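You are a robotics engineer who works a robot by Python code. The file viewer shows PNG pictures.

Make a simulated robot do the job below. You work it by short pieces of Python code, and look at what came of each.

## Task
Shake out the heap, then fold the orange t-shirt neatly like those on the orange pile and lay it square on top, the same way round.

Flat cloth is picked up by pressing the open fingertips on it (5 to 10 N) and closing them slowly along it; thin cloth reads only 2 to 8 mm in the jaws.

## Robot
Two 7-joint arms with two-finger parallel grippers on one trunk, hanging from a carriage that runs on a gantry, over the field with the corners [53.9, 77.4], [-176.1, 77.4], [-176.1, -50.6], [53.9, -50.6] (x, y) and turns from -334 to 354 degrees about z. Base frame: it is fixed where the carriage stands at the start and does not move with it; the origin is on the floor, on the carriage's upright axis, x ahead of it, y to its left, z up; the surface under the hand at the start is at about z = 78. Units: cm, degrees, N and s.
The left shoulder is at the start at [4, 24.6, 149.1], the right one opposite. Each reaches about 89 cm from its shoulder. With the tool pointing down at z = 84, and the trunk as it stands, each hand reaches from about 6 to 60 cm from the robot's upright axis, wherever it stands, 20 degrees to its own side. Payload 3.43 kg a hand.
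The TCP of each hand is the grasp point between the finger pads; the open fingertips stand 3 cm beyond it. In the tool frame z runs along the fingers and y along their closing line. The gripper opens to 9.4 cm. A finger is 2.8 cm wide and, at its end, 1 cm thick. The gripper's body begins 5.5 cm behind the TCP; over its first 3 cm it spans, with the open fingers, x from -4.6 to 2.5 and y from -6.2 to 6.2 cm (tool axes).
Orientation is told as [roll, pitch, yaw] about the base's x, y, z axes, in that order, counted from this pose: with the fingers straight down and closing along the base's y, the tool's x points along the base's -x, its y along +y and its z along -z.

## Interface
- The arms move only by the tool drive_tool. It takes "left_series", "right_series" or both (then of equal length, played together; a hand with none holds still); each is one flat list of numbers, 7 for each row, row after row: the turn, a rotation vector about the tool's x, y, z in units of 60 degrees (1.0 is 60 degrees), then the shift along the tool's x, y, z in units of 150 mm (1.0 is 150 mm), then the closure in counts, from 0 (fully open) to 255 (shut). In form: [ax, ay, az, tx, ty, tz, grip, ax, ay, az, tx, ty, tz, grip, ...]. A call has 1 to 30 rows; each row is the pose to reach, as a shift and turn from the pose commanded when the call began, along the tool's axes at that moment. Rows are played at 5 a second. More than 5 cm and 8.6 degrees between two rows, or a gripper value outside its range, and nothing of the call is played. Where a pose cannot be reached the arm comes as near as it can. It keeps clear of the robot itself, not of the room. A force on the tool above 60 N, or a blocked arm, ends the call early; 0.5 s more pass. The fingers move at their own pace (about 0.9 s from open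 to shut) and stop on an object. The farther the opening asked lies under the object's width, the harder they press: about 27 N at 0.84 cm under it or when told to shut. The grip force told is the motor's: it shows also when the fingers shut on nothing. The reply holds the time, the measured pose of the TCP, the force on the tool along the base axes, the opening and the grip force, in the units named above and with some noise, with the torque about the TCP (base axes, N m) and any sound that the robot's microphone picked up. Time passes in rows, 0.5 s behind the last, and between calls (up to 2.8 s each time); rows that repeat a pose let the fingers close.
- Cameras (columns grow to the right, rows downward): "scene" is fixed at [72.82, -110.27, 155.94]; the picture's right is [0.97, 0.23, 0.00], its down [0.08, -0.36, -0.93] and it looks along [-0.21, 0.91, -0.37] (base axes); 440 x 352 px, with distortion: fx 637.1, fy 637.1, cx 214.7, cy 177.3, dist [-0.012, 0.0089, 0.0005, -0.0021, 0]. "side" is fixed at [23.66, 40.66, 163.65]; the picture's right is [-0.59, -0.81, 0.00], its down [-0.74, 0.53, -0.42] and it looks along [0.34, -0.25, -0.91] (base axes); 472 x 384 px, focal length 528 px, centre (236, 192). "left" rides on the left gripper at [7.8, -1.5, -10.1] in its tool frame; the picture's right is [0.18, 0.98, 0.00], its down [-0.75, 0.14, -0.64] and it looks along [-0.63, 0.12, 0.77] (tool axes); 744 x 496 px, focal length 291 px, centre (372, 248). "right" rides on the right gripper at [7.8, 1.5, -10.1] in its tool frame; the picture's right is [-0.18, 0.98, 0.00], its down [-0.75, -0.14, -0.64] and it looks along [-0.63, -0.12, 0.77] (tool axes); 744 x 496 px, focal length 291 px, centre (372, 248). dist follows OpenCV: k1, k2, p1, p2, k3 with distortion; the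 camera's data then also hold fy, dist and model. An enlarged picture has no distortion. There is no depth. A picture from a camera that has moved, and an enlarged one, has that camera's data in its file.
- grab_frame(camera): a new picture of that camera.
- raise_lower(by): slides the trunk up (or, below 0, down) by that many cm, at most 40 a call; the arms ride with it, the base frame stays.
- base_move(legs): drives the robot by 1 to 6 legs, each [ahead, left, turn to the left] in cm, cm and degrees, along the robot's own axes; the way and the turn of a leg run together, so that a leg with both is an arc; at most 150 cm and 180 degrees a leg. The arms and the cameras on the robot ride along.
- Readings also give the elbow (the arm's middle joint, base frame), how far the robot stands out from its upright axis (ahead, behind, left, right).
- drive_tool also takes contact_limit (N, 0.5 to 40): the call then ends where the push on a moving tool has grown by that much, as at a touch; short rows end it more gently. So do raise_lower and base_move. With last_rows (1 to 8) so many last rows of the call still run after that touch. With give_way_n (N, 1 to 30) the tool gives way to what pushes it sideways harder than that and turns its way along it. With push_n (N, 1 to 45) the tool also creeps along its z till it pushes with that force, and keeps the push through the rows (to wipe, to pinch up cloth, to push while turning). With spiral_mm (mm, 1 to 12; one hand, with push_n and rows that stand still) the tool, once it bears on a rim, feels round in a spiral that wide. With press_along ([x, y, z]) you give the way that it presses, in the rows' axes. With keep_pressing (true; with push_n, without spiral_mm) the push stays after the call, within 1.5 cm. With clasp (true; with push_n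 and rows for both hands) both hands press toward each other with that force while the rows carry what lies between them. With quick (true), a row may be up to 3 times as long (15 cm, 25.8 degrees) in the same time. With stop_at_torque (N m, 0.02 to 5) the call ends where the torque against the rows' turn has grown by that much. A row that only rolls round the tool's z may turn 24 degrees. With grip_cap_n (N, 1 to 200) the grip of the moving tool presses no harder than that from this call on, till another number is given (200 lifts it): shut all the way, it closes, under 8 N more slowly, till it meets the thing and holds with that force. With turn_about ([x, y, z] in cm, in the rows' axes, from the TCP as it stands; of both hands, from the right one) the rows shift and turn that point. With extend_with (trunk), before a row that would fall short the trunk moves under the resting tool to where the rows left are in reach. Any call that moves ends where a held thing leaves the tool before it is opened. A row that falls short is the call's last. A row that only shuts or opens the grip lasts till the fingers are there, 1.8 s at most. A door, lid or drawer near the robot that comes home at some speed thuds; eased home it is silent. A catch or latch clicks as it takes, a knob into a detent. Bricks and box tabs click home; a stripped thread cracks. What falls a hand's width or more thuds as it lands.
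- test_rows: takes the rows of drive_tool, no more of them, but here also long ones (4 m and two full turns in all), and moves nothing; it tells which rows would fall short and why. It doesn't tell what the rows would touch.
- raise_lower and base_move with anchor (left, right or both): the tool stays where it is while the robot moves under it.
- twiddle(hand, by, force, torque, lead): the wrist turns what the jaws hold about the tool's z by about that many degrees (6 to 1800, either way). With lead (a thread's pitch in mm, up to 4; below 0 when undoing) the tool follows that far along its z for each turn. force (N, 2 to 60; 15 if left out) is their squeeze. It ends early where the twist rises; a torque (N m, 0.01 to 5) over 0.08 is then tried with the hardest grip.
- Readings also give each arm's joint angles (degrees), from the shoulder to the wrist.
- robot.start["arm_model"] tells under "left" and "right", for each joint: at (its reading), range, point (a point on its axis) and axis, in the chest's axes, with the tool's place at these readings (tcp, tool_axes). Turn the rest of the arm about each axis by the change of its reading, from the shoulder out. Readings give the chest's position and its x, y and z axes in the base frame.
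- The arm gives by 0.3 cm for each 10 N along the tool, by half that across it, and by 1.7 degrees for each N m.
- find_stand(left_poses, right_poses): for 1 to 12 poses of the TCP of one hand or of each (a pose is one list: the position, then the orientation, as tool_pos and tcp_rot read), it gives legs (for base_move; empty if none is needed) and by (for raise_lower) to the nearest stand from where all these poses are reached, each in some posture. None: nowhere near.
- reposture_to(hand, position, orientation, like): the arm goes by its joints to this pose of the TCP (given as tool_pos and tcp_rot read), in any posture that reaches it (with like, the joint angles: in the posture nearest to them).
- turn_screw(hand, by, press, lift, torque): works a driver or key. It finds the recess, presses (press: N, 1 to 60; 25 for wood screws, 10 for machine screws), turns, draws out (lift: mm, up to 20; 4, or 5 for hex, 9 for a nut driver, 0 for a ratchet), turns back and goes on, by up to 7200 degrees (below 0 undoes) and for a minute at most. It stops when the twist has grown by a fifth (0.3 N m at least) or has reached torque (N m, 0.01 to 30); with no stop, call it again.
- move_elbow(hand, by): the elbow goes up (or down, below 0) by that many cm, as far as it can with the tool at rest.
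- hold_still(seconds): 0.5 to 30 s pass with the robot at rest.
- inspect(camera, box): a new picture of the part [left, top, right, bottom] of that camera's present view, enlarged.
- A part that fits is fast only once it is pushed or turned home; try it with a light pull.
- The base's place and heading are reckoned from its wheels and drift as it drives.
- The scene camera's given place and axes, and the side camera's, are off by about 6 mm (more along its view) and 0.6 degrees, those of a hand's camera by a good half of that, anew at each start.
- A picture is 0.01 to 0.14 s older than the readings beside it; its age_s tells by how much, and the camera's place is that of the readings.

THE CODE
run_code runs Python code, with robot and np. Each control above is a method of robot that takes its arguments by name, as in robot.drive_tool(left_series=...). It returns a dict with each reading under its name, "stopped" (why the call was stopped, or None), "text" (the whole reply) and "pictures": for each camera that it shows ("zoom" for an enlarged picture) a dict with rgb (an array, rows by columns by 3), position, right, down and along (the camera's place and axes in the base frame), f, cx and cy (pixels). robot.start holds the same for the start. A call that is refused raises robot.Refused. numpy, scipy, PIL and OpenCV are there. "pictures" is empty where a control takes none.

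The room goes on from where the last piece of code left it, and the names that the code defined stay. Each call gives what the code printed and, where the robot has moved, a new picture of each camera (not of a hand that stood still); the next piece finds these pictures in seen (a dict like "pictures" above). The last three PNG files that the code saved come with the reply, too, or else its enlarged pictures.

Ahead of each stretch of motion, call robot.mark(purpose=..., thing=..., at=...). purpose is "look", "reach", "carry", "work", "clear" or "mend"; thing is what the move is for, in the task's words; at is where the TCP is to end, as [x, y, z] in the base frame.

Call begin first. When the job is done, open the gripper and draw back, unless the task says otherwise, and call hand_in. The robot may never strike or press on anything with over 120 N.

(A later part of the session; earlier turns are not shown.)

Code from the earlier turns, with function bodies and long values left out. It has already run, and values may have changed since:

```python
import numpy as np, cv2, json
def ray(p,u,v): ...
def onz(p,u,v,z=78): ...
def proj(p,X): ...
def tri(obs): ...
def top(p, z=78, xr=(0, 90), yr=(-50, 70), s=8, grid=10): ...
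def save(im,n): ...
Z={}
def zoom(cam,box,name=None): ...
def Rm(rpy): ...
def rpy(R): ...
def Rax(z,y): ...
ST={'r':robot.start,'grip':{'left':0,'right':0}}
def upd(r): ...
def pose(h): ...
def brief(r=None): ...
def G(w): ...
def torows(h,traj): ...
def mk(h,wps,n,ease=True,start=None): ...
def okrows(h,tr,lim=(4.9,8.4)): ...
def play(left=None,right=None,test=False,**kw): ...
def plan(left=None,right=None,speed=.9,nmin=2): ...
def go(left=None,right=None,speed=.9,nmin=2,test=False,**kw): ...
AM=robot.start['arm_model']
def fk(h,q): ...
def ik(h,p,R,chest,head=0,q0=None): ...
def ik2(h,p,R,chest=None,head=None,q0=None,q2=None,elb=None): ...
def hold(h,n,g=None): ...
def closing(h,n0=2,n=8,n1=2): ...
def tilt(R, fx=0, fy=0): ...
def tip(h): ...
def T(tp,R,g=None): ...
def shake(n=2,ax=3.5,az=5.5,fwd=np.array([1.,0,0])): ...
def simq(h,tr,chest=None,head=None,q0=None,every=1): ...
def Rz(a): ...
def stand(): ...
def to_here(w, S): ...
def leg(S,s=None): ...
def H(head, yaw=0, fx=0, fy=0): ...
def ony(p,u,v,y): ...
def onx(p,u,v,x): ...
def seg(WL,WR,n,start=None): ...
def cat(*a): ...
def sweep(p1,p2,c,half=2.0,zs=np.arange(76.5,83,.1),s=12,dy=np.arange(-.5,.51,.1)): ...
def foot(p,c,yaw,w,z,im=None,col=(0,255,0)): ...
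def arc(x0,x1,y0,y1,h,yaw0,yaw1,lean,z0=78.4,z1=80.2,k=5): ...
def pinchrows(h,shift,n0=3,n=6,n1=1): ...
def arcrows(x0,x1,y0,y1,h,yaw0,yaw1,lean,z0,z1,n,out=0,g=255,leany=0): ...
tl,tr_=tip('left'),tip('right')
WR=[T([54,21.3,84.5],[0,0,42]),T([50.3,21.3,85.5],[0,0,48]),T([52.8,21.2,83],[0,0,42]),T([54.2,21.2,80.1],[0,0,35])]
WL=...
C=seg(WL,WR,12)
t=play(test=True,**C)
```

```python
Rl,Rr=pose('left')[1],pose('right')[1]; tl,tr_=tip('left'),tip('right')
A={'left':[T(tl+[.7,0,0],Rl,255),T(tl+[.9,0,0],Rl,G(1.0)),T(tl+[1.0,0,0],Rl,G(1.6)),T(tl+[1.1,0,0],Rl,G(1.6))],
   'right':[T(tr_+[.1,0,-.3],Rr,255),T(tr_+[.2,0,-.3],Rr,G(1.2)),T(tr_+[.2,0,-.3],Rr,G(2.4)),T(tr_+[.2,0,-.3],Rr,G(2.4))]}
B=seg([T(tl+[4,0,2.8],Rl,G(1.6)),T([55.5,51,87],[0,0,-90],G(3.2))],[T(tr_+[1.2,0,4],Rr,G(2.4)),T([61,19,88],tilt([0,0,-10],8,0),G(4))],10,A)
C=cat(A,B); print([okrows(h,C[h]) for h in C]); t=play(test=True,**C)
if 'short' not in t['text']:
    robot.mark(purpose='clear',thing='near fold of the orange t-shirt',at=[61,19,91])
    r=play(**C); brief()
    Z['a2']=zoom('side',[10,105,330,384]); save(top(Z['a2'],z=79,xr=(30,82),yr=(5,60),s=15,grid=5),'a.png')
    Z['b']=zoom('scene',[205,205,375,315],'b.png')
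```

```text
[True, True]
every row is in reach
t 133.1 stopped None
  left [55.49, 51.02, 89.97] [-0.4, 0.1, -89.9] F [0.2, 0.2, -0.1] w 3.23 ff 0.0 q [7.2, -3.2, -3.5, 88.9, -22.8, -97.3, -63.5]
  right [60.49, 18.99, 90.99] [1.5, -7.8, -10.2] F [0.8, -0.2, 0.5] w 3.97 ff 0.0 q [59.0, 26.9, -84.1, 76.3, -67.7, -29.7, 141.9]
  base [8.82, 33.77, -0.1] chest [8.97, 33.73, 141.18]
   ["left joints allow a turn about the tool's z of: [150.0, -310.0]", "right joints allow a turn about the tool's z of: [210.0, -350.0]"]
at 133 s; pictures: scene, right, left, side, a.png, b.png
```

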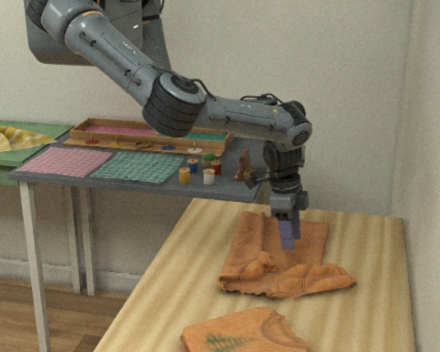

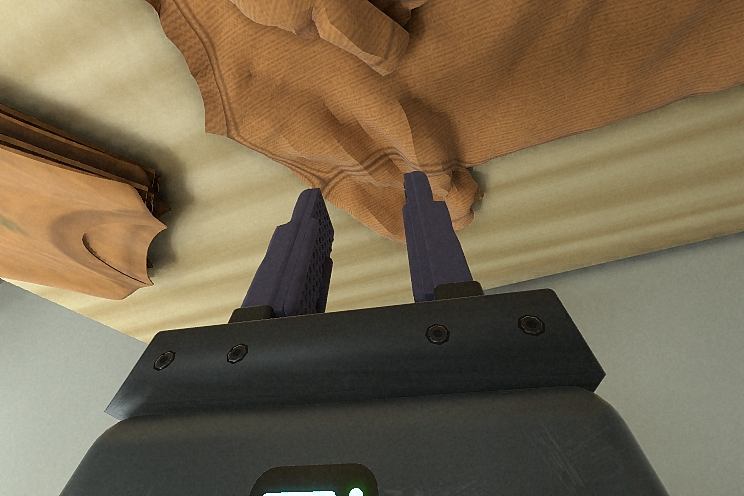

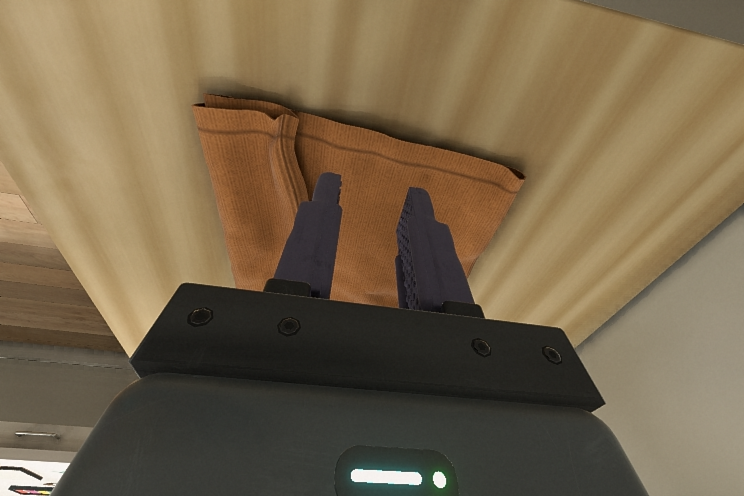

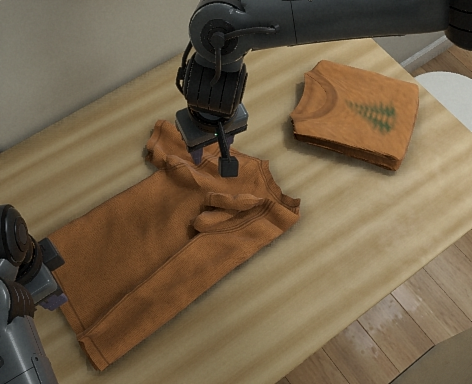

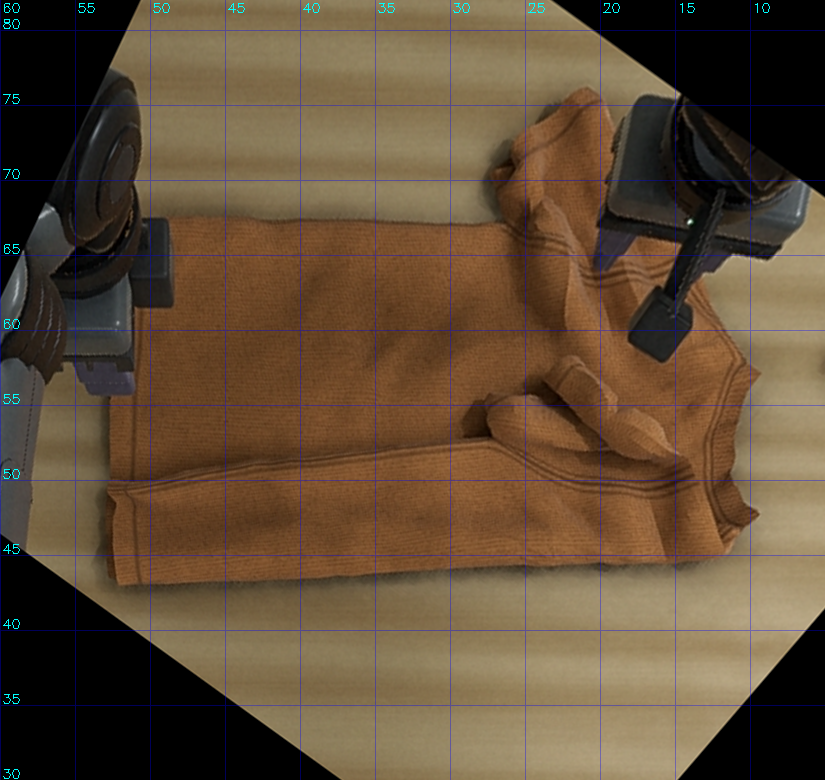

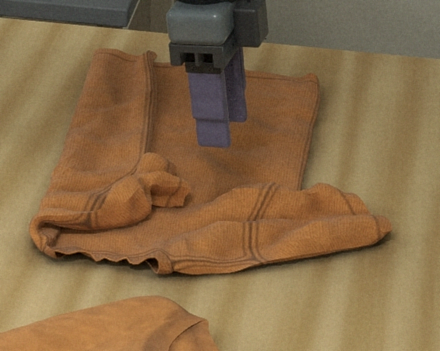

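```python
S4=[19.5,33.8,-0.1]
WL=[T([66.9,50.3,85],[0,0,-90],G(3.2)),T([66.9,50.3,78.4],[0,0,-90])]+arc(65.6,55.2,50.3,50.3,4.5,-90,-90,35)
WR=[T([73.3,21.4,86],[0,0,33],G(4)),T([73.3,21.4,78.4],[0,0,33])]+arc(73.3,50.5,21.4,21.4,8.5,33,145,0,z1=82)
ok=True
for h,W in (('left',WL),('right',WR)):
    t=play(test=True,**{h:[(to_here(w,S4)[0],to_here(w,S4)[1],100) for w in W]}); ok&='short' not in t['text']
if ok:
    robot.mark(purpose='reach',thing='far side of the orange t-shirt (hem corner and sleeve)',at=[73.3,21.4,81.3])
    r=upd(robot.base_move(legs=[leg(S4)]))
    r=go(left=WL[:1],right=WR[:1]); brief()
    a=top(seen['left'] if False else robot.grab_frame(camera='left')['pictures']['left'],z=78.6,xr=(40,74),yr=(40,58),s=20,grid=2); save(a,'a.png')
    b=top(robot.grab_frame(camera='right')['pictures']['right'],z=79.8,xr=(62,82),yr=(10,32),s=30,grid=2); save(b,'b.png')
```

```text
every row is in reach
every row is in reach
t 136.7 stopped None
  left [66.94, 50.33, 88.04] [0.0, 0.3, -89.9] F [-0.8, 0.5, 0.6] w 3.23 ff 0.1 q [8.7, -2.0, -6.1, 84.2, -22.0, -93.4, -61.8]
  right [73.37, 21.35, 89.03] [0.0, 0.0, 33.3] F [0.2, -1.6, 1.4] w 3.97 ff 0.1 q [64.7, 15.0, -93.1, 56.0, -67.9, -14.7, 95.7]
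  base [19.7, 33.8, 0.4] chest [19.67, 33.82, 141.18]
   ["left joints allow a turn about the tool's z of: [160.0, -320.0]", "right joints allow a turn about the tool's z of: [250.0, -300.0]"]
at 137 s; pictures: scene, right, left, side, a.png, b.png
```

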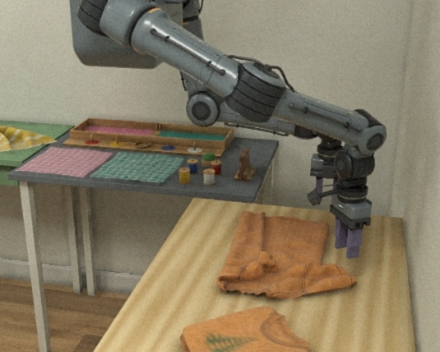

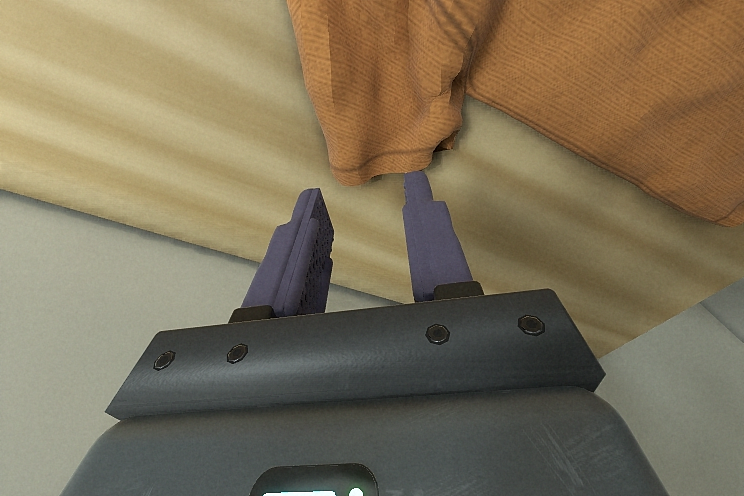

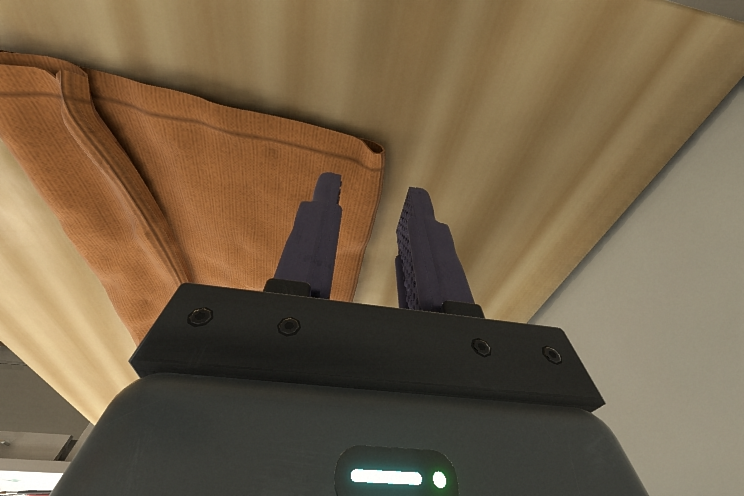

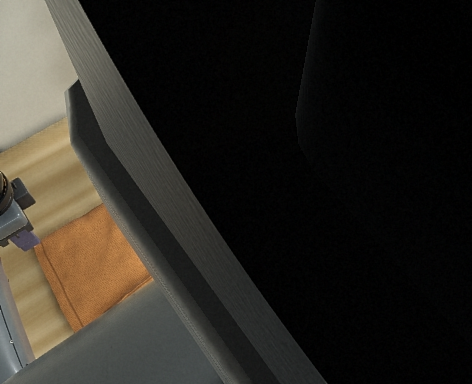

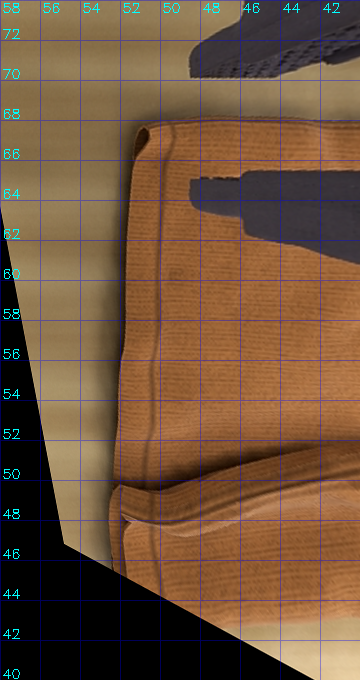

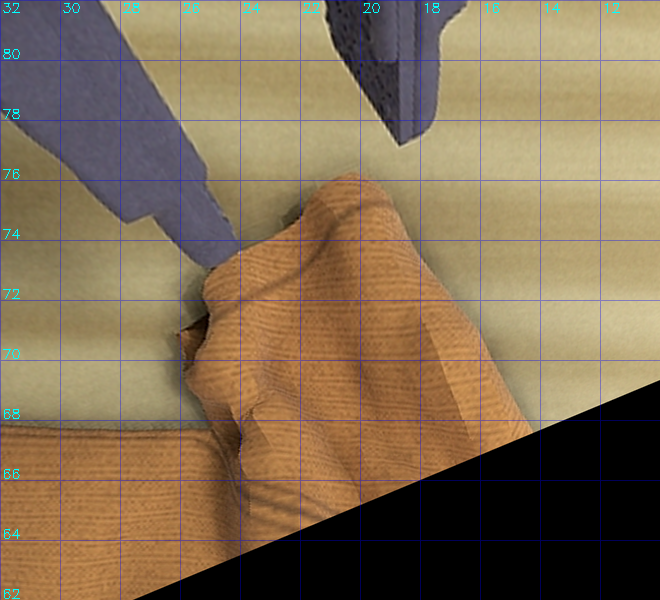

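```python
robot.mark(purpose='reach',thing='pinch far hem corner and cuff',at=[73.7,19.2,81.3])
r=go(left=[T([67.3,49.3,81.5],[0,0,-90],G(3.2)),T([67.3,49.3,78.55],[0,0,-90])],right=[T([73.7,19.2,82.5],[0,0,33],G(4)),T([73.7,19.2,78.6],[0,0,33])],speed=.6); brief()
r=play(left=pinchrows('left',[-1.3,0,0]),right=pinchrows('right',[-.45,.75,0]),push_n=6); brief()
```

```text
t 138.2 stopped None
  left [67.32, 49.22, 81.57] [0.1, -0.2, -89.9] F [-1.1, 0.6, -0.2] w 3.23 ff 0.1 q [11.6, 0.3, -11.3, 70.8, -19.6, -81.6, -59.7]
  right [73.69, 19.3, 81.58] [0.1, -0.1, 32.8] F [-0.2, -1.3, 1.3] w 3.97 ff 0.1 q [58.8, 8.6, -96.2, 37.1, -58.7, -10.0, 84.8]
  base [19.7, 33.8, 0.4] chest [19.67, 33.83, 141.18]
   ["left joints allow a turn about the tool's z of: [240.0, -120.0]", "right joints allow a turn about the tool's z of: [230.0, -290.0]"]
t 140.5 stopped None
  left [66.32, 49.19, 81.21] [0.2, -0.1, -89.9] F [1.0, 0.2, 5.3] w 0.26 ff 26.9 q [9.8, 0.8, -11.9, 72.6, -19.7, -81.4, -59.1]
  right [73.41, 19.89, 81.27] [0.0, -0.3, 32.8] F [0.4, -2.7, 4.3] w 0.32 ff 23.3 q [58.2, 8.4, -95.9, 37.7, -58.2, -10.8, 85.2]
  base [19.71, 33.8, 0.4] chest [19.74, 33.81, 141.18]
   ["left joints allow a turn about the tool's z of: [240.0, -120.0]", "right joints allow a turn about the tool's z of: [230.0, -290.0]"]
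at 141 s; pictures: scene, right, left, side
```

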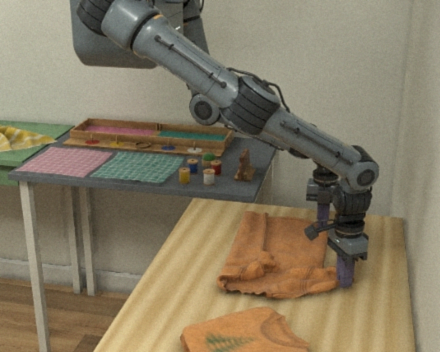

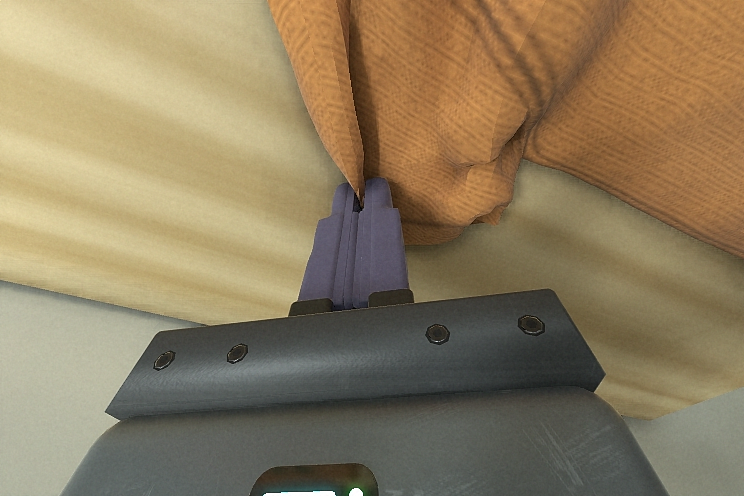

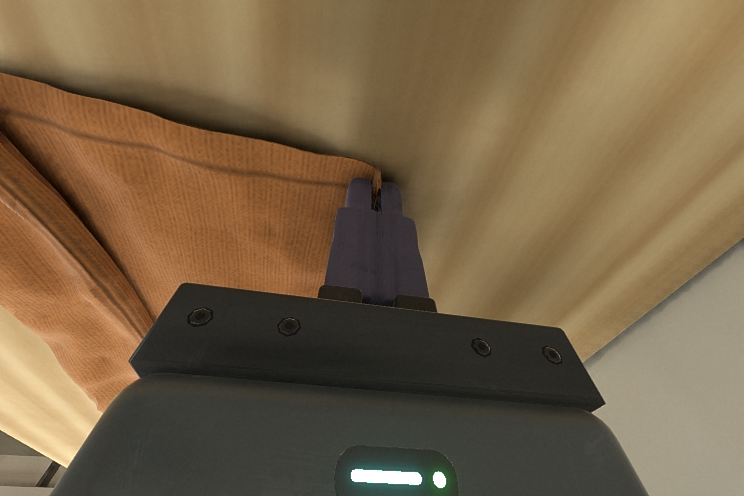

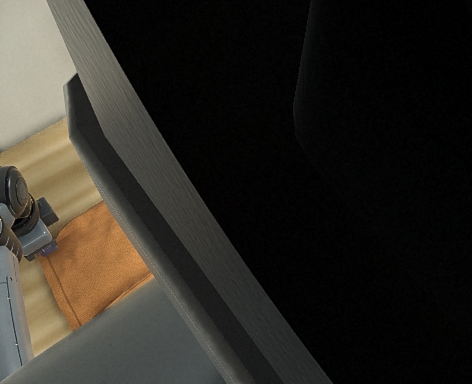

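```python
tl,tr_=tip('left'),tip('right')
C={'left':arcrows(tl[0],55.6,tl[1],49.3,4.3,-90,-90,35,tl[2],79.7,18),
   'right':arcrows(tr_[0],51.8,tr_[1],19.2,8.3,33,143,0,tr_[2],82.3,18)}
print([okrows(h,C[h]) for h in C]); t=play(test=True,**C)
if 'short' not in t['text']:
    robot.mark(purpose='work',thing='fold the far side of the orange t-shirt in',at=[51.8,19.2,85.3])
    r=play(**C); brief()
    Z['b']=zoom('scene',[205,205,355,315],'b.png')
```

```text
[True, True]
every row is in reach
t 144.6 stopped None
  left [53.59, 49.43, 81.88] [34.8, 0.0, -90.2] F [-0.9, 0.0, 0.2] w 0.26 ff 26.8 q [-5.7, 33.1, -58.4, 101.6, 31.1, -49.6, -52.8]
  right [51.67, 19.36, 85.16] [0.5, 0.0, 142.9] F [0.3, -1.4, 1.6] w 0.32 ff 23.4 q [67.1, 28.8, -119.5, 101.5, -53.5, -27.0, 16.5]
  base [19.7, 33.8, 0.4] chest [19.68, 33.82, 141.18]
   ["left joints allow a turn about the tool's z of: [230.0, -150.0]", "right joints allow a turn about the tool's z of: [170.0, -200.0]"]
at 145 s; pictures: scene, right, left, side, b.png
```

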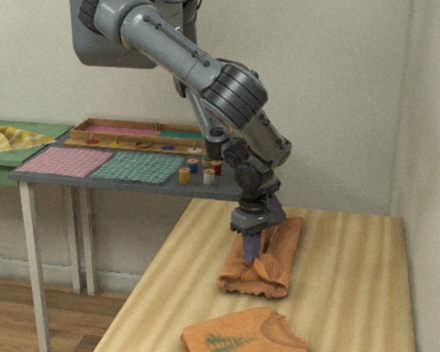

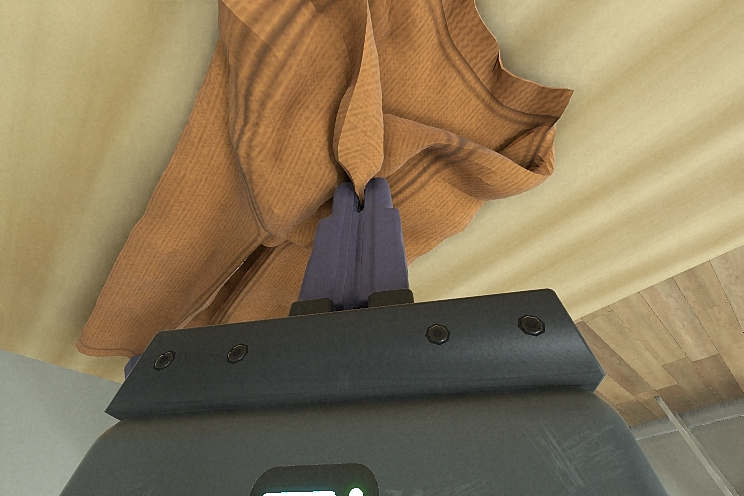

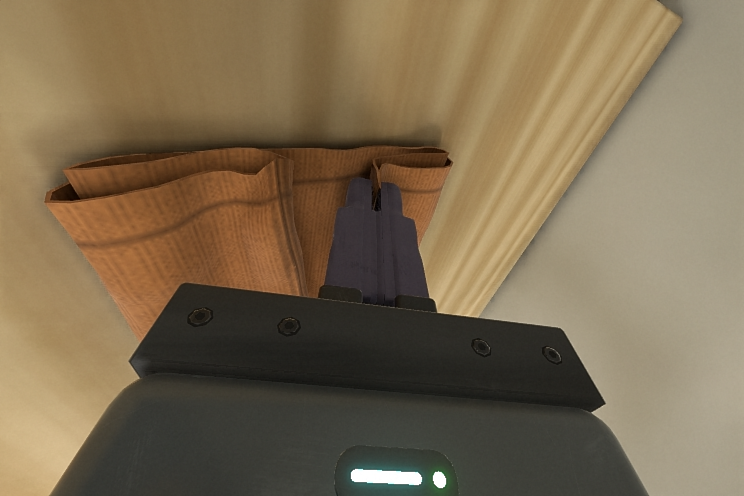

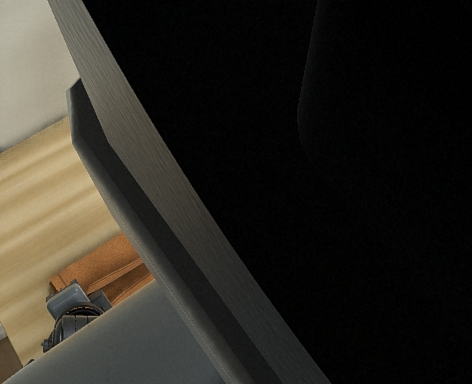

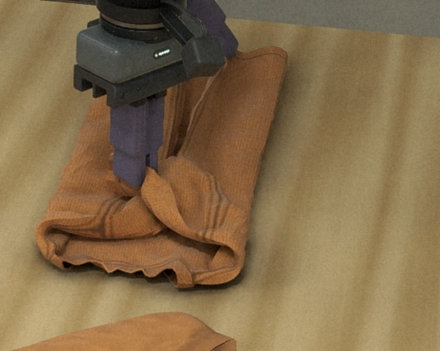

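```python
b=Z['b']
print('shoulder',ony(b,37,237,12.5),ony(b,245,262,12.5),'collar tips',ony(b,65,268,10),ony(b,177,287,10))
print('far edge',[onz(b,u,v,79.2).round(1) for u,v in [(287,55),(272,125),(257,180),(249,225)]])
print('near edge',[onz(b,u,v,79.4).round(1) for u,v in [(95,105),(70,160),(50,203)]])
L=robot.grab_frame(camera='left')['pictures']['left']; print('hem',onz(L,46,197,78.8).round(1),onz(L,453,162,78.8).round(1))
R_=robot.grab_frame(camera='right')['pictures']['right']
print('far edge R',[onz(R_,u,v,79.3).round(1) for u,v in [(78,347),(140,215),(195,110),(216,45)]],'near',[onz(R_,u,v,79.8).round(1) for u,v in [(552,172),(480,203),(415,255)]])
```

```text
shoulder [44.9 12.5 80.5] [61.1 12.5 80.6] collar tips [47.6 10.  79.7] [56.3 10.  79.2]
far edge [array([60.2, 52.8, 79.2]), array([60.4, 38. , 79.2]), array([60.3, 27.8, 79.2]), array([60.5, 20.3, 79.2])]
near edge [array([44.5, 37.9, 79.4]), array([44.4, 27.3, 79.4]), array([44.3, 19.8, 79.4])]
hem [44.  51.5 78.8] [61.7 50.8 78.8]
far edge R [array([60.9, 51.8, 79.3]), array([61. , 31.2, 79.3]), array([60.8, 22.5, 79.3]), array([61.1, 19.2, 79.3])] near [array([44.4, 12. , 79.8]), array([45.7, 15.9, 79.8]), array([45.5, 21.4, 79.8])]
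at 145 s; pictures: none, as the robot has not moved
```

```python
Rl,Rr=pose('left')[1],pose('right')[1]; tl,tr_=tip('left'),tip('right')
A={'left':[T(tl+[-.5,0,.1],Rl,255),T(tl+[-.7,0,.1],Rl,255),T(tl+[-.8,0,.15],Rl,G(1.0)),T(tl+[-.9,0,.2],Rl,G(1.6)),T(tl+[-1.0,0,.2],Rl,G(1.6))],
   'right':[T(tr_+[.1,0,-1],Rr,255),T(tr_+[.2,0,-2],Rr,255),T(tr_+[.2,0,-2.2],Rr,G(1.5)),T(tr_+[.2,0,-2.2],Rr,G(3)),T(tr_+[.2,0,-2.2],Rr,G(3.2))]}
B=seg([T(tl+[-2.6,0,2.8],Rl,G(1.6)),T([52,48,89],[0,0,-90],G(5))],[T(tr_+[0,-.5,2.5],Rr,G(3.2)),T([52,15,91],[0,0,100],G(5))],8,A)
C=cat(A,B); print([okrows(h,C[h]) for h in C]); t=play(test=True,**C)
if 'short' not in t['text']:
    robot.mark(purpose='clear',thing='far fold of the orange t-shirt',at=[52,15,94])
    r=play(**C); brief()
    Z['b']=zoom('scene',[205,205,325,305],'b.png'); Z['r']=zoom('right',[220,20,520,220],'a.png')
```

```text
[True, False]
every row is in reach
t 147.9 stopped None
  left [51.98, 47.97, 92.03] [-0.2, -0.3, -90.2] F [-0.8, 0.4, -0.5] w 4.86 ff 0.0 q [-15.0, 2.8, -16.6, 115.4, -7.2, -100.4, -66.5]
  right [51.95, 14.98, 94.0] [-0.1, -0.1, 100.1] F [-0.2, -1.0, 1.5] w 4.93 ff 0.0 q [72.0, 42.4, -110.5, 116.9, -65.7, -26.3, 61.2]
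  base [19.7, 33.8, 0.4] chest [19.68, 33.82, 141.19]
   ["left joints allow a turn about the tool's z of: [130.0, -280.0]", "right joints allow a turn about the tool's z of: [110.0, -240.0]"]
at 148 s; pictures: scene, right, left, side, b.png, a.png
```

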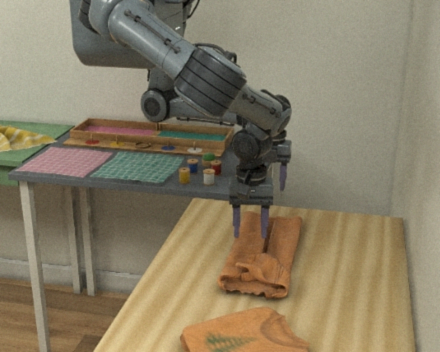

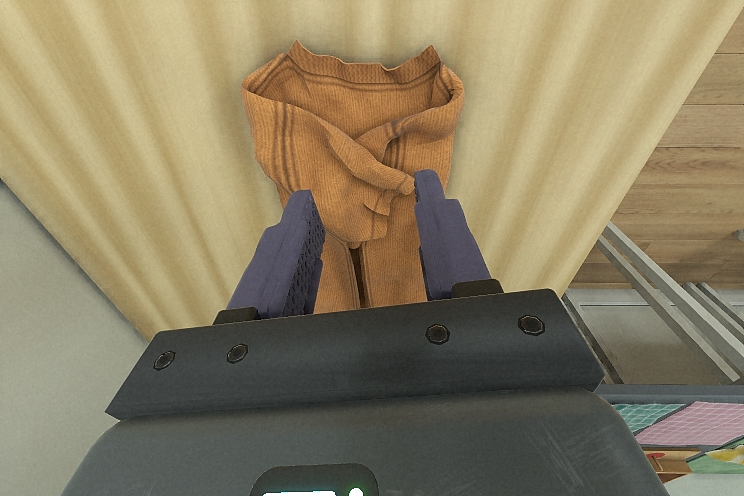

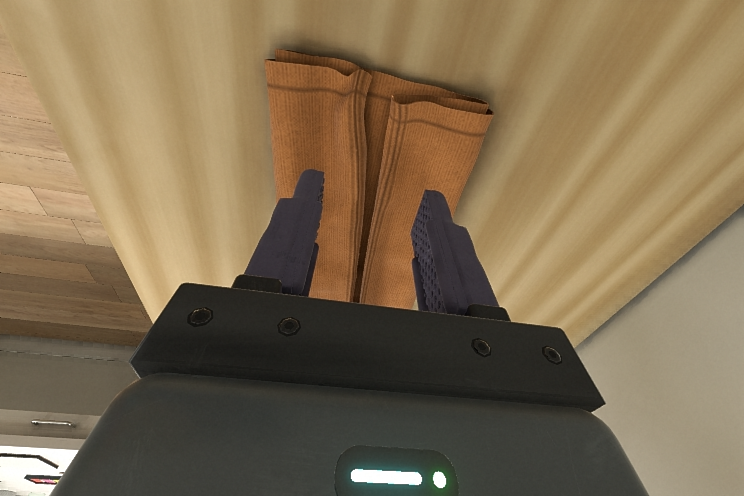

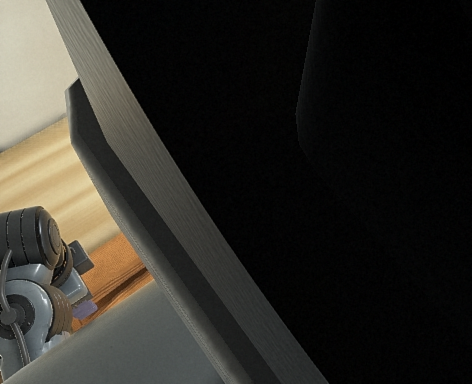

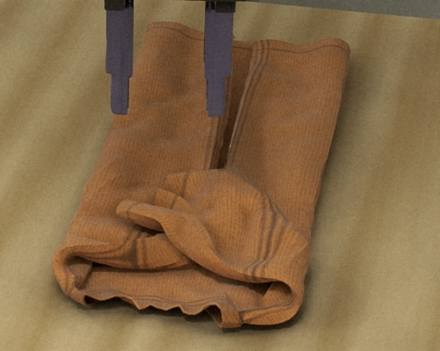

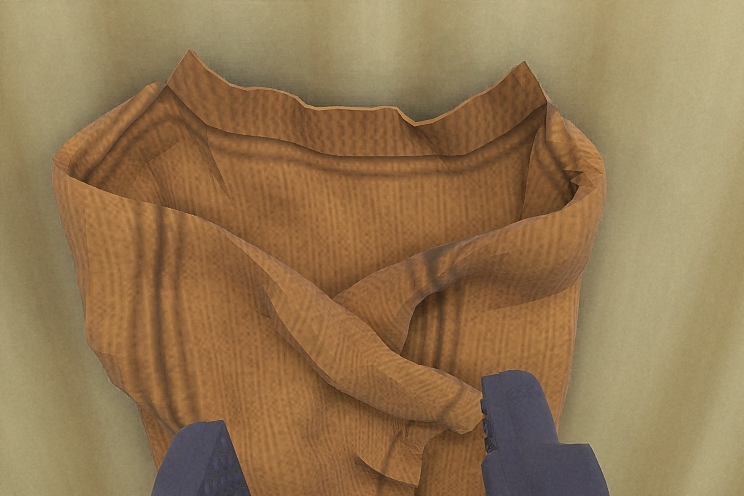

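```python
b,r_=Z['b'],Z['r']
print('sleeve tip',tri([(r_,478,425),(b,118,209)]),'cuff corner',tri([(r_,358,456),(b,185,198)]))
print('seam far',tri([(r_,160,208),(b,253,275)]),'seam near',tri([(r_,430,255),(b,128,255)]))
print('collar',tri([(r_,190,50),(b,240,325)]),tri([(r_,525,61),(b,84,304)]))
print('loops',tri([(r_,53,160),(b,303,290)]),tri([(r_,605,170),(b,53,265)]))
for y in (20,23,26): print(y,ony(b,205,169,y))
R_=seen['right']; save(top(R_,z=81.5,xr=(40,66),yr=(6,36),s=25,grid=2),'a.png')
```

```text
sleeve tip (array([48.05, 19.71, 81.21]), array([0.36, 0.36])) cuff corner (array([52.41, 20.13, 82.47]), array([0.26, 0.26]))
seam far (array([57.98, 12.37, 81.85]), array([0.12, 0.12])) seam near (array([49.94, 13.85, 81.31]), array([0.41, 0.41]))
collar (array([57.3 ,  8.99, 80.03]), array([0.31, 0.31])) (array([47.74,  9.21, 80.11]), array([0.13, 0.13]))
loops (array([61.02, 11.29, 81.69]), array([0.18, 0.18])) (array([45.23, 11.7 , 81.12]), array([0.22, 0.22]))
20 [53.5 20.  84.8]
23 [53.  23.  83.2]
26 [52.6 26.  81.5]
at 148 s; pictures: a.png
```

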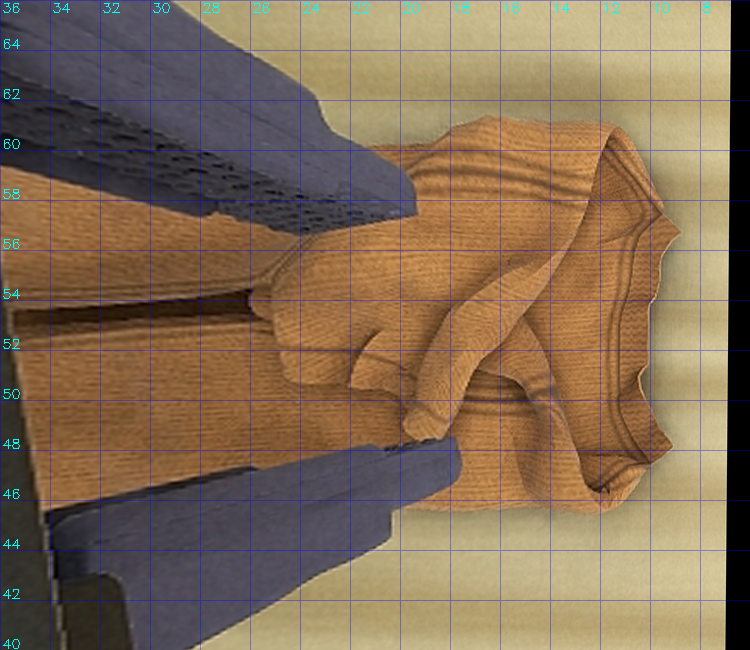

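```python
robot.mark(purpose='work',thing='pat the sleeves of the orange t-shirt flat',at=[53.7,21.8,82])
r=go(right=[T([53.7,21.8,85.5],[0,0,90],G(3)),T([53.7,21.8,79.8],[0,0,90],G(3))],speed=.6)
r=play(right=hold('right',5),push_n=8); brief()
r=go(right=[T([53.5,20.5,85],[0,0,90]),T([53,17,88],[0,0,90])],speed=.7); 
Z['b']=zoom('scene',[205,205,325,305],'b.png')
```

```text
t 151.2 stopped None
  left [52.01, 47.98, 92.03] [0.0, -0.3, -90.2] F [-1.3, 0.4, -0.1] w 4.86 ff 0.1 q [-14.9, 2.9, -16.7, 115.4, -7.2, -100.3, -66.4]
  right [53.75, 21.75, 82.23] [-0.2, 0.1, 89.8] F [0.7, -1.1, 2.4] w 3.01 ff 0.3 q [60.4, 25.2, -113.0, 91.5, -54.1, -27.7, 63.4]
  base [19.7, 33.8, 0.4] chest [19.68, 33.82, 141.15]
   ["right joints allow a turn about the tool's z of: [310.0, -250.0]"]
at 153 s; pictures: scene, right, side, b.png
```

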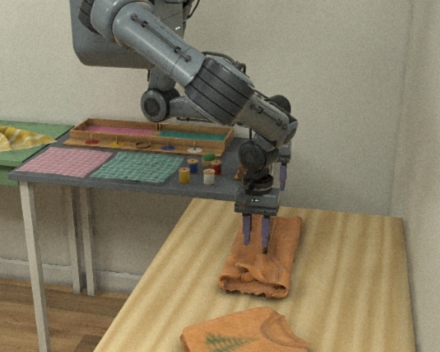

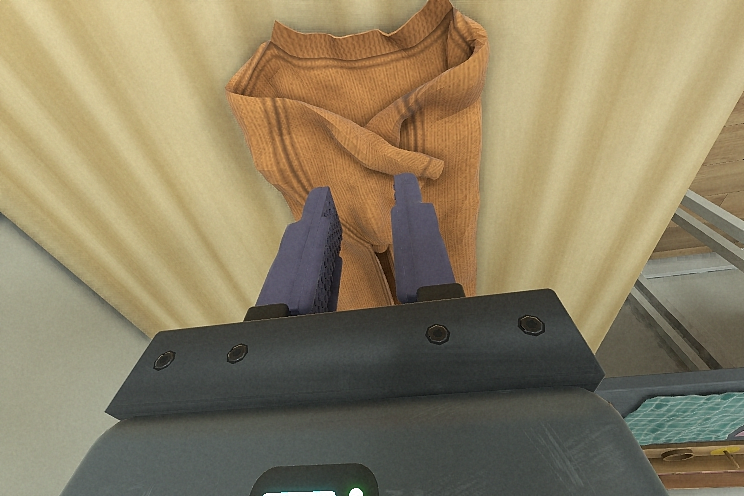

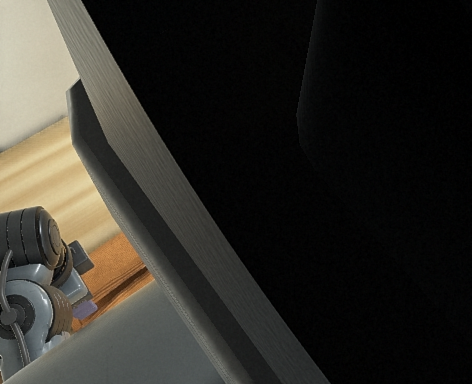

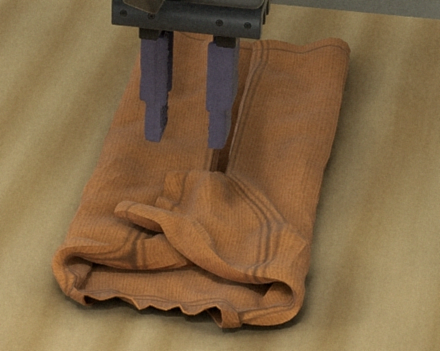

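```python
def halfpath(h,yaw0,t=45,n=10,y0=14.2,y1=49.2,hh=14.5,xl=46.8,xr=59.3,z0=80.2,z1=81.5,roll=180):
    sg=1 if h=='left' else -1; W=[]
    for i in range(n+1):
        a=np.pi*i/n; u=(1-np.cos(a))/2
        W.append(T([xl if h=='left' else xr,y0+(y1-y0)*u,z0+(z1-z0)*u+hh*np.sin(a)],tilt([0,0,yaw0+sg*roll*i/n],sg*t,0),255))
    return W
def runpath(h,W,S,q0):
    q=np.array(q0,float); out=[]
    for w in W:
        q,e,el=ik2(h,w[0],w[1],[S[0],S[1],S[3]],S[2],q); out.append((q,e,el))
    return out
seeds=[[0,10,0,90,0,-60,0],[-20,20,0,100,40,-40,0],[-20,20,0,100,-40,-40,0],[10,30,-40,90,0,-40,0]]
for S in ([44,6,75,141],[48,4,88,141]):
  for h in ('left','right'):
    for yaw0 in (90,-90):
      W=halfpath(h,yaw0); seen_=[]
      for sd in seeds:
        for q7 in (-140,0,140):
            sd2=list(sd); sd2[6]=q7
            q,e,el=ik2(h,W[0][0],W[0][1],[S[0],S[1],S[3]],S[2],sd2)
            if e>.1 or any(np.abs(q-x).max()<12 for x in seen_): continue
            seen_.append(q); o=runpath(h,W,S,q); Q=np.array([x[0] for x in o]); E=np.array([x[2] for x in o])
            if max(x[1] for x in o)<.3: print(S,h,yaw0,'q0',Q[0].astype(int),'mid',Q[5].astype(int),'end',Q[-1].astype(int),'q2min',Q[:,1].min(),'elb x',E[:,0].min(),E[:,0].max())
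```

```text
[44, 6, 75, 141] left -90 q0 [ -48   12  -19  106  -33  -25 -123] mid [-25  11  -3 127 -79 -40  18] end [  2   5   4  75 -70 -37  76] q2min 5.0 elb x 10.0 19.0
[44, 6, 75, 141] left -90 q0 [-25  38 -58 108  -4 -19 -98] mid [-12  43 -33 129 -46 -30  28] end [  6  22 -22  78 -57 -18  92] q2min 22.0 elb x -2.0 12.0
[44, 6, 75, 141] left -90 q0 [ -41   24  -33  107  -21  -21 -112] mid [-22  23 -13 128 -66 -36  21] end [  3  10  -3  76 -67 -31  80] q2min 10.0 elb x 4.0 17.0
[44, 6, 75, 141] left -90 q0 [ -6  43 -84 108   9 -19 -87] mid [  8  55 -59 130 -29 -27  35] end [ 15  34 -45  81 -45  -7 105] q2min 34.0 elb x -3.0 7.0
[44, 6, 75, 141] right -90 q0 [ -28   31  -13  101  -70  -19 -112] mid [  8  37 -28 111 -82 -11  19] end [ 37  10 -38  35 -74 -10  68] q2min 10.0 elb x 79.0 89.0
[44, 6, 75, 141] right -90 q0 [ -21   43  -31  103  -56  -11 -105] mid [  8  37 -28 111 -82 -11  19] end [ 37  10 -38  35 -74 -10  68] q2min 10.0 elb x 79.0 90.0
[44, 6, 75, 141] right -90 q0 [-11  52 -49 104 -44  -5 -98] mid [ 12  43 -36 112 -75  -7  20] end [ 38  11 -41  36 -73  -8  69] q2min 11.0 elb x 79.0 95.0
[44, 6, 75, 141] right -90 q0 [  6  57 -74 105 -31  -1 -91] mid [ 26  52 -57 114 -60  -1  25] end [ 41  14 -57  40 -68   5  78] q2min 14.0 elb x 81.0 98.0
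[48, 4, 88, 141] left -90 q0 [ -39   16  -16  105  -49  -29 -117] mid [ -8  20 -15 119 -82 -32  24] end [ 17   7 -12  58 -70 -31  74] q2min 7.0 elb x 13.0 20.0
[48, 4, 88, 141] left -90 q0 [-20  40 -53 107 -23 -19 -97] mid [  0  36 -33 121 -64 -25  29] end [ 20  13 -26  60 -66 -20  82] q2min 13.0 elb x 2.0 17.0
[48, 4, 88, 141] left -90 q0 [ -33   29  -32  106  -37  -23 -107] mid [ -7  23 -18 119 -79 -31  25] end [ 17   7 -12  58 -70 -31  74] q2min 7.0 elb x 8.0 20.0
[48, 4, 88, 141] left -90 q0 [  1  47 -81 108  -9 -16 -85] mid [ 18  48 -58 122 -46 -19  36] end [ 27  22 -47  64 -56  -6  94] q2min 22.0 elb x -2.0 14.0
[48, 4, 88, 141] right -90 q0 [ -38   27   -9  105  -59  -19 -113] mid [ -8  33 -11 118 -82 -17  21] end [ 23  17 -21  53 -74 -18  74] q2min 17.0 elb x 82.0 91.0
[48, 4, 88, 141] right -90 q0 [-23  50 -43 108 -32  -8 -97] mid [ -1  48 -28 120 -65 -11  25] end [ 25  21 -30  55 -70 -10  79] q2min 21.0 elb x 84.0 100.0
[48, 4, 88, 141] right -90 q0 [ -31   43  -29  107  -42  -11 -103] mid [ -6  40 -18 119 -74 -14  22] end [ 24  17 -22  53 -74 -17  75] q2min 17.0 elb x 82.0 96.0
[48, 4, 88, 141] right -90 q0 [ -2  58 -74 109 -16  -5 -88] mid [ 18  60 -55 121 -47  -5  30] end [ 31  27 -50  59 -61   3  90] q2min 27.0 elb x 87.0 103.0
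at 153 s; pictures: none, as the robot has not moved
```

```python
def best(h,W,S,q2s=(3,10)):
    res=[]
    for q7 in (-130,0,130):
      for q2 in q2s:
        q,e,el=ik2(h,W[0][0],W[0][1],[S[0],S[1],S[3]],S[2],[-15,q2,0,100,-30,-50,q7],q2=q2)
        if e>.1: continue
        o=runpath(h,W,S,q); Q=np.array([x[0] for x in o]); E=np.array([x[2] for x in o])
        if max(x[1] for x in o)<.3 and not any(np.abs(Q[0]-r[0][0]).max()<3 for r in res): res.append((Q,E))
    return res
for t_ in (25,35):
  for S in ([42,2,75,141],[40,4,65,141],[45,0,85,141]):
    for h in ('left','right'):
      for yaw0 in (90,-90):
        for Q,E in best(h,halfpath(h,yaw0,t=t_,n=8),S):
            print(t_,S,h,yaw0,Q[0].astype(int),Q[4].astype(int),Q[-1].astype(int),'q2min',Q[:,1].min(),'ex',E[:,0].min(),E[:,0].max())
```

```text
25 [42, 2, 75, 141] right -90 [ -28    9    2  107  -82  -56 -114] [ 32  40 -53 112 -82 -21  37] [ 44  10 -52  41 -68 -21  82] q2min 9.0 ex 69.0 90.0
25 [40, 4, 65, 141] right -90 [ -19   21  -13  105  -82  -50 -107] [ 41  35 -62 108 -82 -18  33] [ 51  -3 -61  24 -67 -15  74] q2min -3.0 ex 71.0 89.0
25 [45, 0, 85, 141] left -90 [ -40    3  -23  110  -21  -60 -137] [-22 -19 -16 121   7 -98 -84] [ 12 -17  10  68 -28 -77  27] q2min -21.0 ex 19.0 34.0
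25 [45, 0, 85, 141] left -90 [ -36   10  -28  110  -24  -58 -126] [-22 -21 -14 121   1 -98 -81] [ 12 -17  10  68 -28 -77  27] q2min -21.0 ex 15.0 34.0
25 [45, 0, 85, 141] right -90 [ -35    3    6  110  -73  -57 -119] [ 23  42 -43 117 -82 -25  42] [ 37  17 -43  52 -68 -26  87] q2min 3.0 ex 71.0 92.0
25 [45, 0, 85, 141] right -90 [ -35   10    1  111  -69  -54 -115] [ 23  42 -43 117 -82 -25  42] [ 37  17 -43  52 -68 -26  87] q2min 10.0 ex 74.0 92.0
35 [42, 2, 75, 141] left -90 [ -45    3  -18  109  -27  -44 -129] [ -6  19 -19 123 -82 -48  40] [ 11   8  -9  71 -64 -42  84] q2min -21.0 ex 9.0 25.0
35 [42, 2, 75, 141] left -90 [ -42   10  -25  109  -24  -42 -122] [ -6  19 -19 123 -82 -48  40] [ 11   8  -9  71 -64 -42  84] q2min -8.0 ex 9.0 19.0
35 [42, 2, 75, 141] right -90 [ -25   18   -1  102  -82  -39 -111] [ 22  39 -39 109 -82 -15  26] [ 46   7 -45  27 -70 -13  69] q2min 7.0 ex 74.0 89.0
35 [40, 4, 65, 141] left -90 [ -49    3  -23  110  -14  -38 -130] [-20   9  -6 129 -82 -55  33] [  0   6   4  82 -64 -47  83] q2min -21.0 ex 9.0 22.0
35 [40, 4, 65, 141] left -90 [ -46   10  -29  110  -10  -37 -123] [-20   9  -6 129 -82 -55  33] [  0   6   4  82 -64 -47  83] q2min -10.0 ex 6.0 17.0
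35 [40, 4, 65, 141] right -90 [ -16   26  -14   99  -82  -35 -109] [ 33  35 -51 104 -82 -11  23] [  58   -5 -102   19  -56   33   92] q2min -5.0 ex 70.0 87.0
35 [45, 0, 85, 141] left -90 [ -39    3  -14  107  -43  -49 -125] [  7  23 -30 116 -82 -40  40] [ 24   7 -20  56 -64 -37  80] q2min -6.0 ex 10.0 23.0
35 [45, 0, 85, 141] left -90 [ -36   10  -20  108  -40  -46 -118] [  7  23 -30 116 -82 -40  40] [ 24   7 -20  56 -64 -37  80] q2min 0.0 ex 10.0 20.0
35 [45, 0, 85, 141] right -90 [ -32    5   10  104  -82  -45 -116] [ 11  39 -27 114 -82 -19  30] [ 36  15 -33  43 -71 -20  76] q2min 5.0 ex 72.0 91.0
35 [45, 0, 85, 141] right -90 [ -32   10    6  105  -78  -42 -114] [ 11  39 -27 114 -82 -19  30] [ 36  15 -33  43 -71 -20  76] q2min 10.0 ex 75.0 91.0
at 153 s; pictures: none, as the robot has not moved
```

```python
def hempath(h,n=8,y0=50,y1=13,hh=14,tx=8,l0=-6,l1=10):
    W=[]
    for i in range(n+1):
        a=np.pi*i/n; u=(1-np.cos(a))/2
        W.append(T([45.8 if h=='left' else 59.5,y0+(y1-y0)*u,78.4+3.5*u+hh*np.sin(a)],tilt([0,0,0 if h=='left' else 180],tx if h=='left' else -tx*.5,l0+(l1-l0)*u),255))
    return W
Sn=[19.7,33.8,0.4,141.1]
for S in (Sn,[16,33.8,0,141.1],[17,38,0,138]):
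  print(S)
  o=runpath('right',hempath('right'),S,ST['r']['right_joint angles'])
  for x in o[::2]: print(' R',x)
  for sd in ([60,25,-110,100,55,-30,-100],):
    o=runpath('left',hempath('left'),S,sd)
    for x in o[::2]: print(' L',x)
print(AM['left']['range'])
```

```text
[19.7, 33.8, 0.4, 141.1]
 R (array([  27.,  -21.,  -47.,   39.,  -25.,  -76., -106.]), 2.45, array([ 40.,  24., 115.]))
 R (array([  17.,  -17.,  -35.,   70.,  -26., -100., -115.]), 0.0, array([ 35.,  21., 111.]))
 R (array([   3.,  -15.,  -14.,   99.,  -31., -112., -134.]), 0.0, array([ 28.,  19., 109.]))
 R (array([  -1.,  -17.,   10.,  105.,  -33., -109., -158.]), 0.0, array([ 26.,  19., 109.]))
 R (array([  -0.,  -11.,   18.,   91.,  -33.,  -94., -164.]), 0.0, array([ 27.,  15., 108.]))
 L (array([  74.,   10., -145.,  110.,  -42.,  -42., -170.]), 6.46, array([ 55.,  63., 129.]))
 L (array([  88.,   10., -144.,  123.,  -39.,  -37., -170.]), 0.0, array([ 57.,  63., 138.]))
 L (array([  91.,  -13., -126.,  113.,  -61.,  -18., -147.]), 0.0, array([ 56.,  49., 140.]))
 L (array([  65.,  -21., -109.,   79.,  -82.,  -27., -166.]), 2.47, array([ 51.,  44., 127.]))
 L (array([  54.,  -21., -111.,   71.,  -76.,  -38., -170.]), 8.3, array([ 48.,  44., 122.]))
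[16, 33.8, 0, 141.1]
 R (array([  31.,  -21.,  -45.,   36.,  -25.,  -73., -108.]), 4.0, array([ 38.,  23., 116.]))
 R (array([  24.,  -20.,  -30.,   59.,  -35.,  -96., -110.]), 0.0, array([ 35.,  22., 114.]))
 R (array([  10.,  -19.,   -8.,   90.,  -42., -112., -128.]), 0.0, array([ 28.,  21., 110.]))
 R (array([   7.,  -19.,   16.,   96.,  -45., -110., -149.]), 0.0, array([ 27.,  19., 109.]))
 R (array([   7.,   -9.,   19.,   82.,  -45.,  -93., -153.]), 0.0, array([ 27.,  13., 108.]))
 L (array([  77.,    9., -145.,  107.,  -41.,  -38., -170.]), 7.16, array([ 52.,  62., 131.]))
 L (array([  92.,    8., -145.,  120.,  -37.,  -31., -170.]), 0.74, array([ 54.,  61., 140.]))
 L (array([  95.,  -12., -129.,  110.,  -55.,  -14., -152.]), 0.0, array([ 53.,  49., 142.]))
 L (array([  67.,  -21., -108.,   75.,  -82.,  -25., -170.]), 1.76, array([ 48.,  44., 128.]))
 L (array([  60.,  -21., -115.,   70.,  -71.,  -31., -170.]), 8.85, array([ 46.,  44., 125.]))
[17, 38, 0, 138]
 R (array([  33.,  -21.,  -41.,   37.,  -33.,  -80., -104.]), 0.02, array([ 40.,  27., 113.]))
 R (array([  17.,  -19.,  -22.,   73.,  -44., -107., -109.]), 0.0, array([ 33.,  26., 109.]))
 R (array([   7.,   -7.,  -21.,  102.,   -0., -113., -158.]), 1.03, array([ 28.,  18., 105.]))
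 R (array([   4.,  -15.,   12.,  105.,  -21., -113., -170.]), 0.21, array([ 26.,  21., 105.]))
 R (array([   6.,  -12.,   25.,   90.,  -33., -100., -170.]), 0.0, array([ 27.,  19., 105.]))
 L (array([  80.,    7., -145.,  111.,  -39.,  -36., -170.]), 4.13, array([ 54.,  65., 130.]))
 L (array([  94.,    5., -139.,  122.,  -44.,  -29., -163.]), 0.0, array([ 55.,  63., 138.]))
 L (array([  97.,  -16., -123.,  108.,  -60.,   -9., -148.]), 0.0, array([ 53.,  51., 140.]))
 L (array([  68.,  -21., -104.,   77.,  -82.,  -25., -170.]), 4.64, array([ 49.,  48., 126.]))
 L (array([  58.,  -21., -107.,   72.,  -77.,  -36., -170.]), 10.81, array([ 46.,  48., 121.]))
[[-66.0, 170.0], [-23.0, 147.0], [-147.0, 147.0], [2.0, 144.0], [-84.0, 84.0], [-115.0, 115.0], [-172.0, 172.0]]
at 153 s; pictures: none, as the robot has not moved
```

```python
SA=[46.5,2,82]; SB=[46.5,-19,82]
def O(h,tx=0,fy=0): return tilt([0,0,0 if h=='left' else 180],tx if h=='left' else -tx,fy)
for h,x in (('left',45.8),('right',59.5)):
    q=[10,-3,-20,75,0,-75,-60]
    for S,(y,z,fy) in ((SA,(50,90,0)),(SA,(50,78.4,-6)),(SA,(42,88,0)),(SB,(21,88,0)),(SB,(13,82,10)),(SB,(13,78.4,10)),(SB,(24,90,0))):
        w=T([x,y,z],O(h,3,fy)); q,e,el=ik2(h,w[0],w[1],[S[0],S[1],141.1],S[2],q); print(h,y,z,q,e,el)
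wR=to_here(T([59.5,50,91],O('right',3,0)),SA)
q1,e,el=ik2('right',wR[0],wR[1],q0=[10,-3,-20,75,0,-75,-60],q2=0); print(wR[0],rpy(wR[1]),q1,e,el)
q0=np.array(ST['r']['right_joint angles']); ch=np.array(ST['r']['chest position'])
for s_ in np.linspace(0,1,9):
    p,R,pts=fk('right',q0+(q1-q0)*s_); print((p+3*R[:,2]+ch).round(0),(pts[5]+ch).round(0))
print(tip('left'))
```

```text
left 50 90 [ 10.  -6. -18.  88.  -1. -99. -63.] 0.0 [ 29.  18. 109.]
left 50 78.4 [ 16.  -9. -13.  62.  -2. -84. -65.] 0.0 [ 30.  20. 110.]
left 42 88 [ -1.  -2. -24.  99.  -0. -98. -58.] 0.0 [ 26.  11. 107.]
left 21 88 [ -1.  -2. -24.  99.   0. -98. -58.] 0.0 [ 26. -10. 107.]
left 13 82 [ -7.  14. -46. 104.  12. -80. -46.] 0.0 [ 16. -13. 108.]
left 13 78.4 [ -8.  13. -45.  97.  11. -74. -46.] 0.0 [ 17. -13. 108.]
left 24 90 [   4.   -3.  -24.   97.    7. -100.  -65.] 0.0 [ 26.  -7. 108.]
right 50 90 [ 14.  -9. -15.  82.  -8. -98. -73.] 0.0 [ 67.  14. 110.]
right 50 78.4 [ 22.  -9. -14.  54.  -7. -82. -74.] 0.0 [ 67.  18. 111.]
right 42 88 [  1.  -5. -19.  96.  -8. -98. -72.] 0.0 [ 68.   7. 107.]
right 21 88 [  1.  -5. -19.  96.  -8. -98. -72.] 0.0 [ 68. -14. 107.]
right 13 82 [-13.   9. -29. 105.  -1. -78. -66.] 0.0 [ 75. -24. 108.]
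right 13 78.4 [-12.   9. -30.  98.  -1. -73. -66.] 0.0 [ 74. -23. 108.]
right 24 90 [   6.   -6.  -19.   93.   -3. -101.  -76.] 0.0 [ 68. -11. 108.]
[69.10708754 27.7961215  93.9958886 ] [ 6.36110936e-15 -3.00000000e+00  9.84000000e+01] [  18.   -6.  -28.   81.   37. -101. -106.] 0.0 [ 37.  14. 110.]
[53. 17. 88.] [ 53.  17. 110.]
[60. 29. 90.] [ 55.  24. 111.]
[66. 38. 95.] [ 57.  30. 113.]
[ 73.  42. 101.] [ 59.  34. 116.]
[ 78.  42. 105.] [ 62.  36. 119.]
[ 81.  38. 105.] [ 65.  36. 120.]
[ 80.  33. 102.] [ 67.  34. 120.]
[76. 29. 97.] [ 69.  31. 118.]
[69. 28. 91.] [ 69.  27. 113.]
[51.99470922 47.96431051 89.03004569]
at 153 s; pictures: none, as the robot has not moved
```

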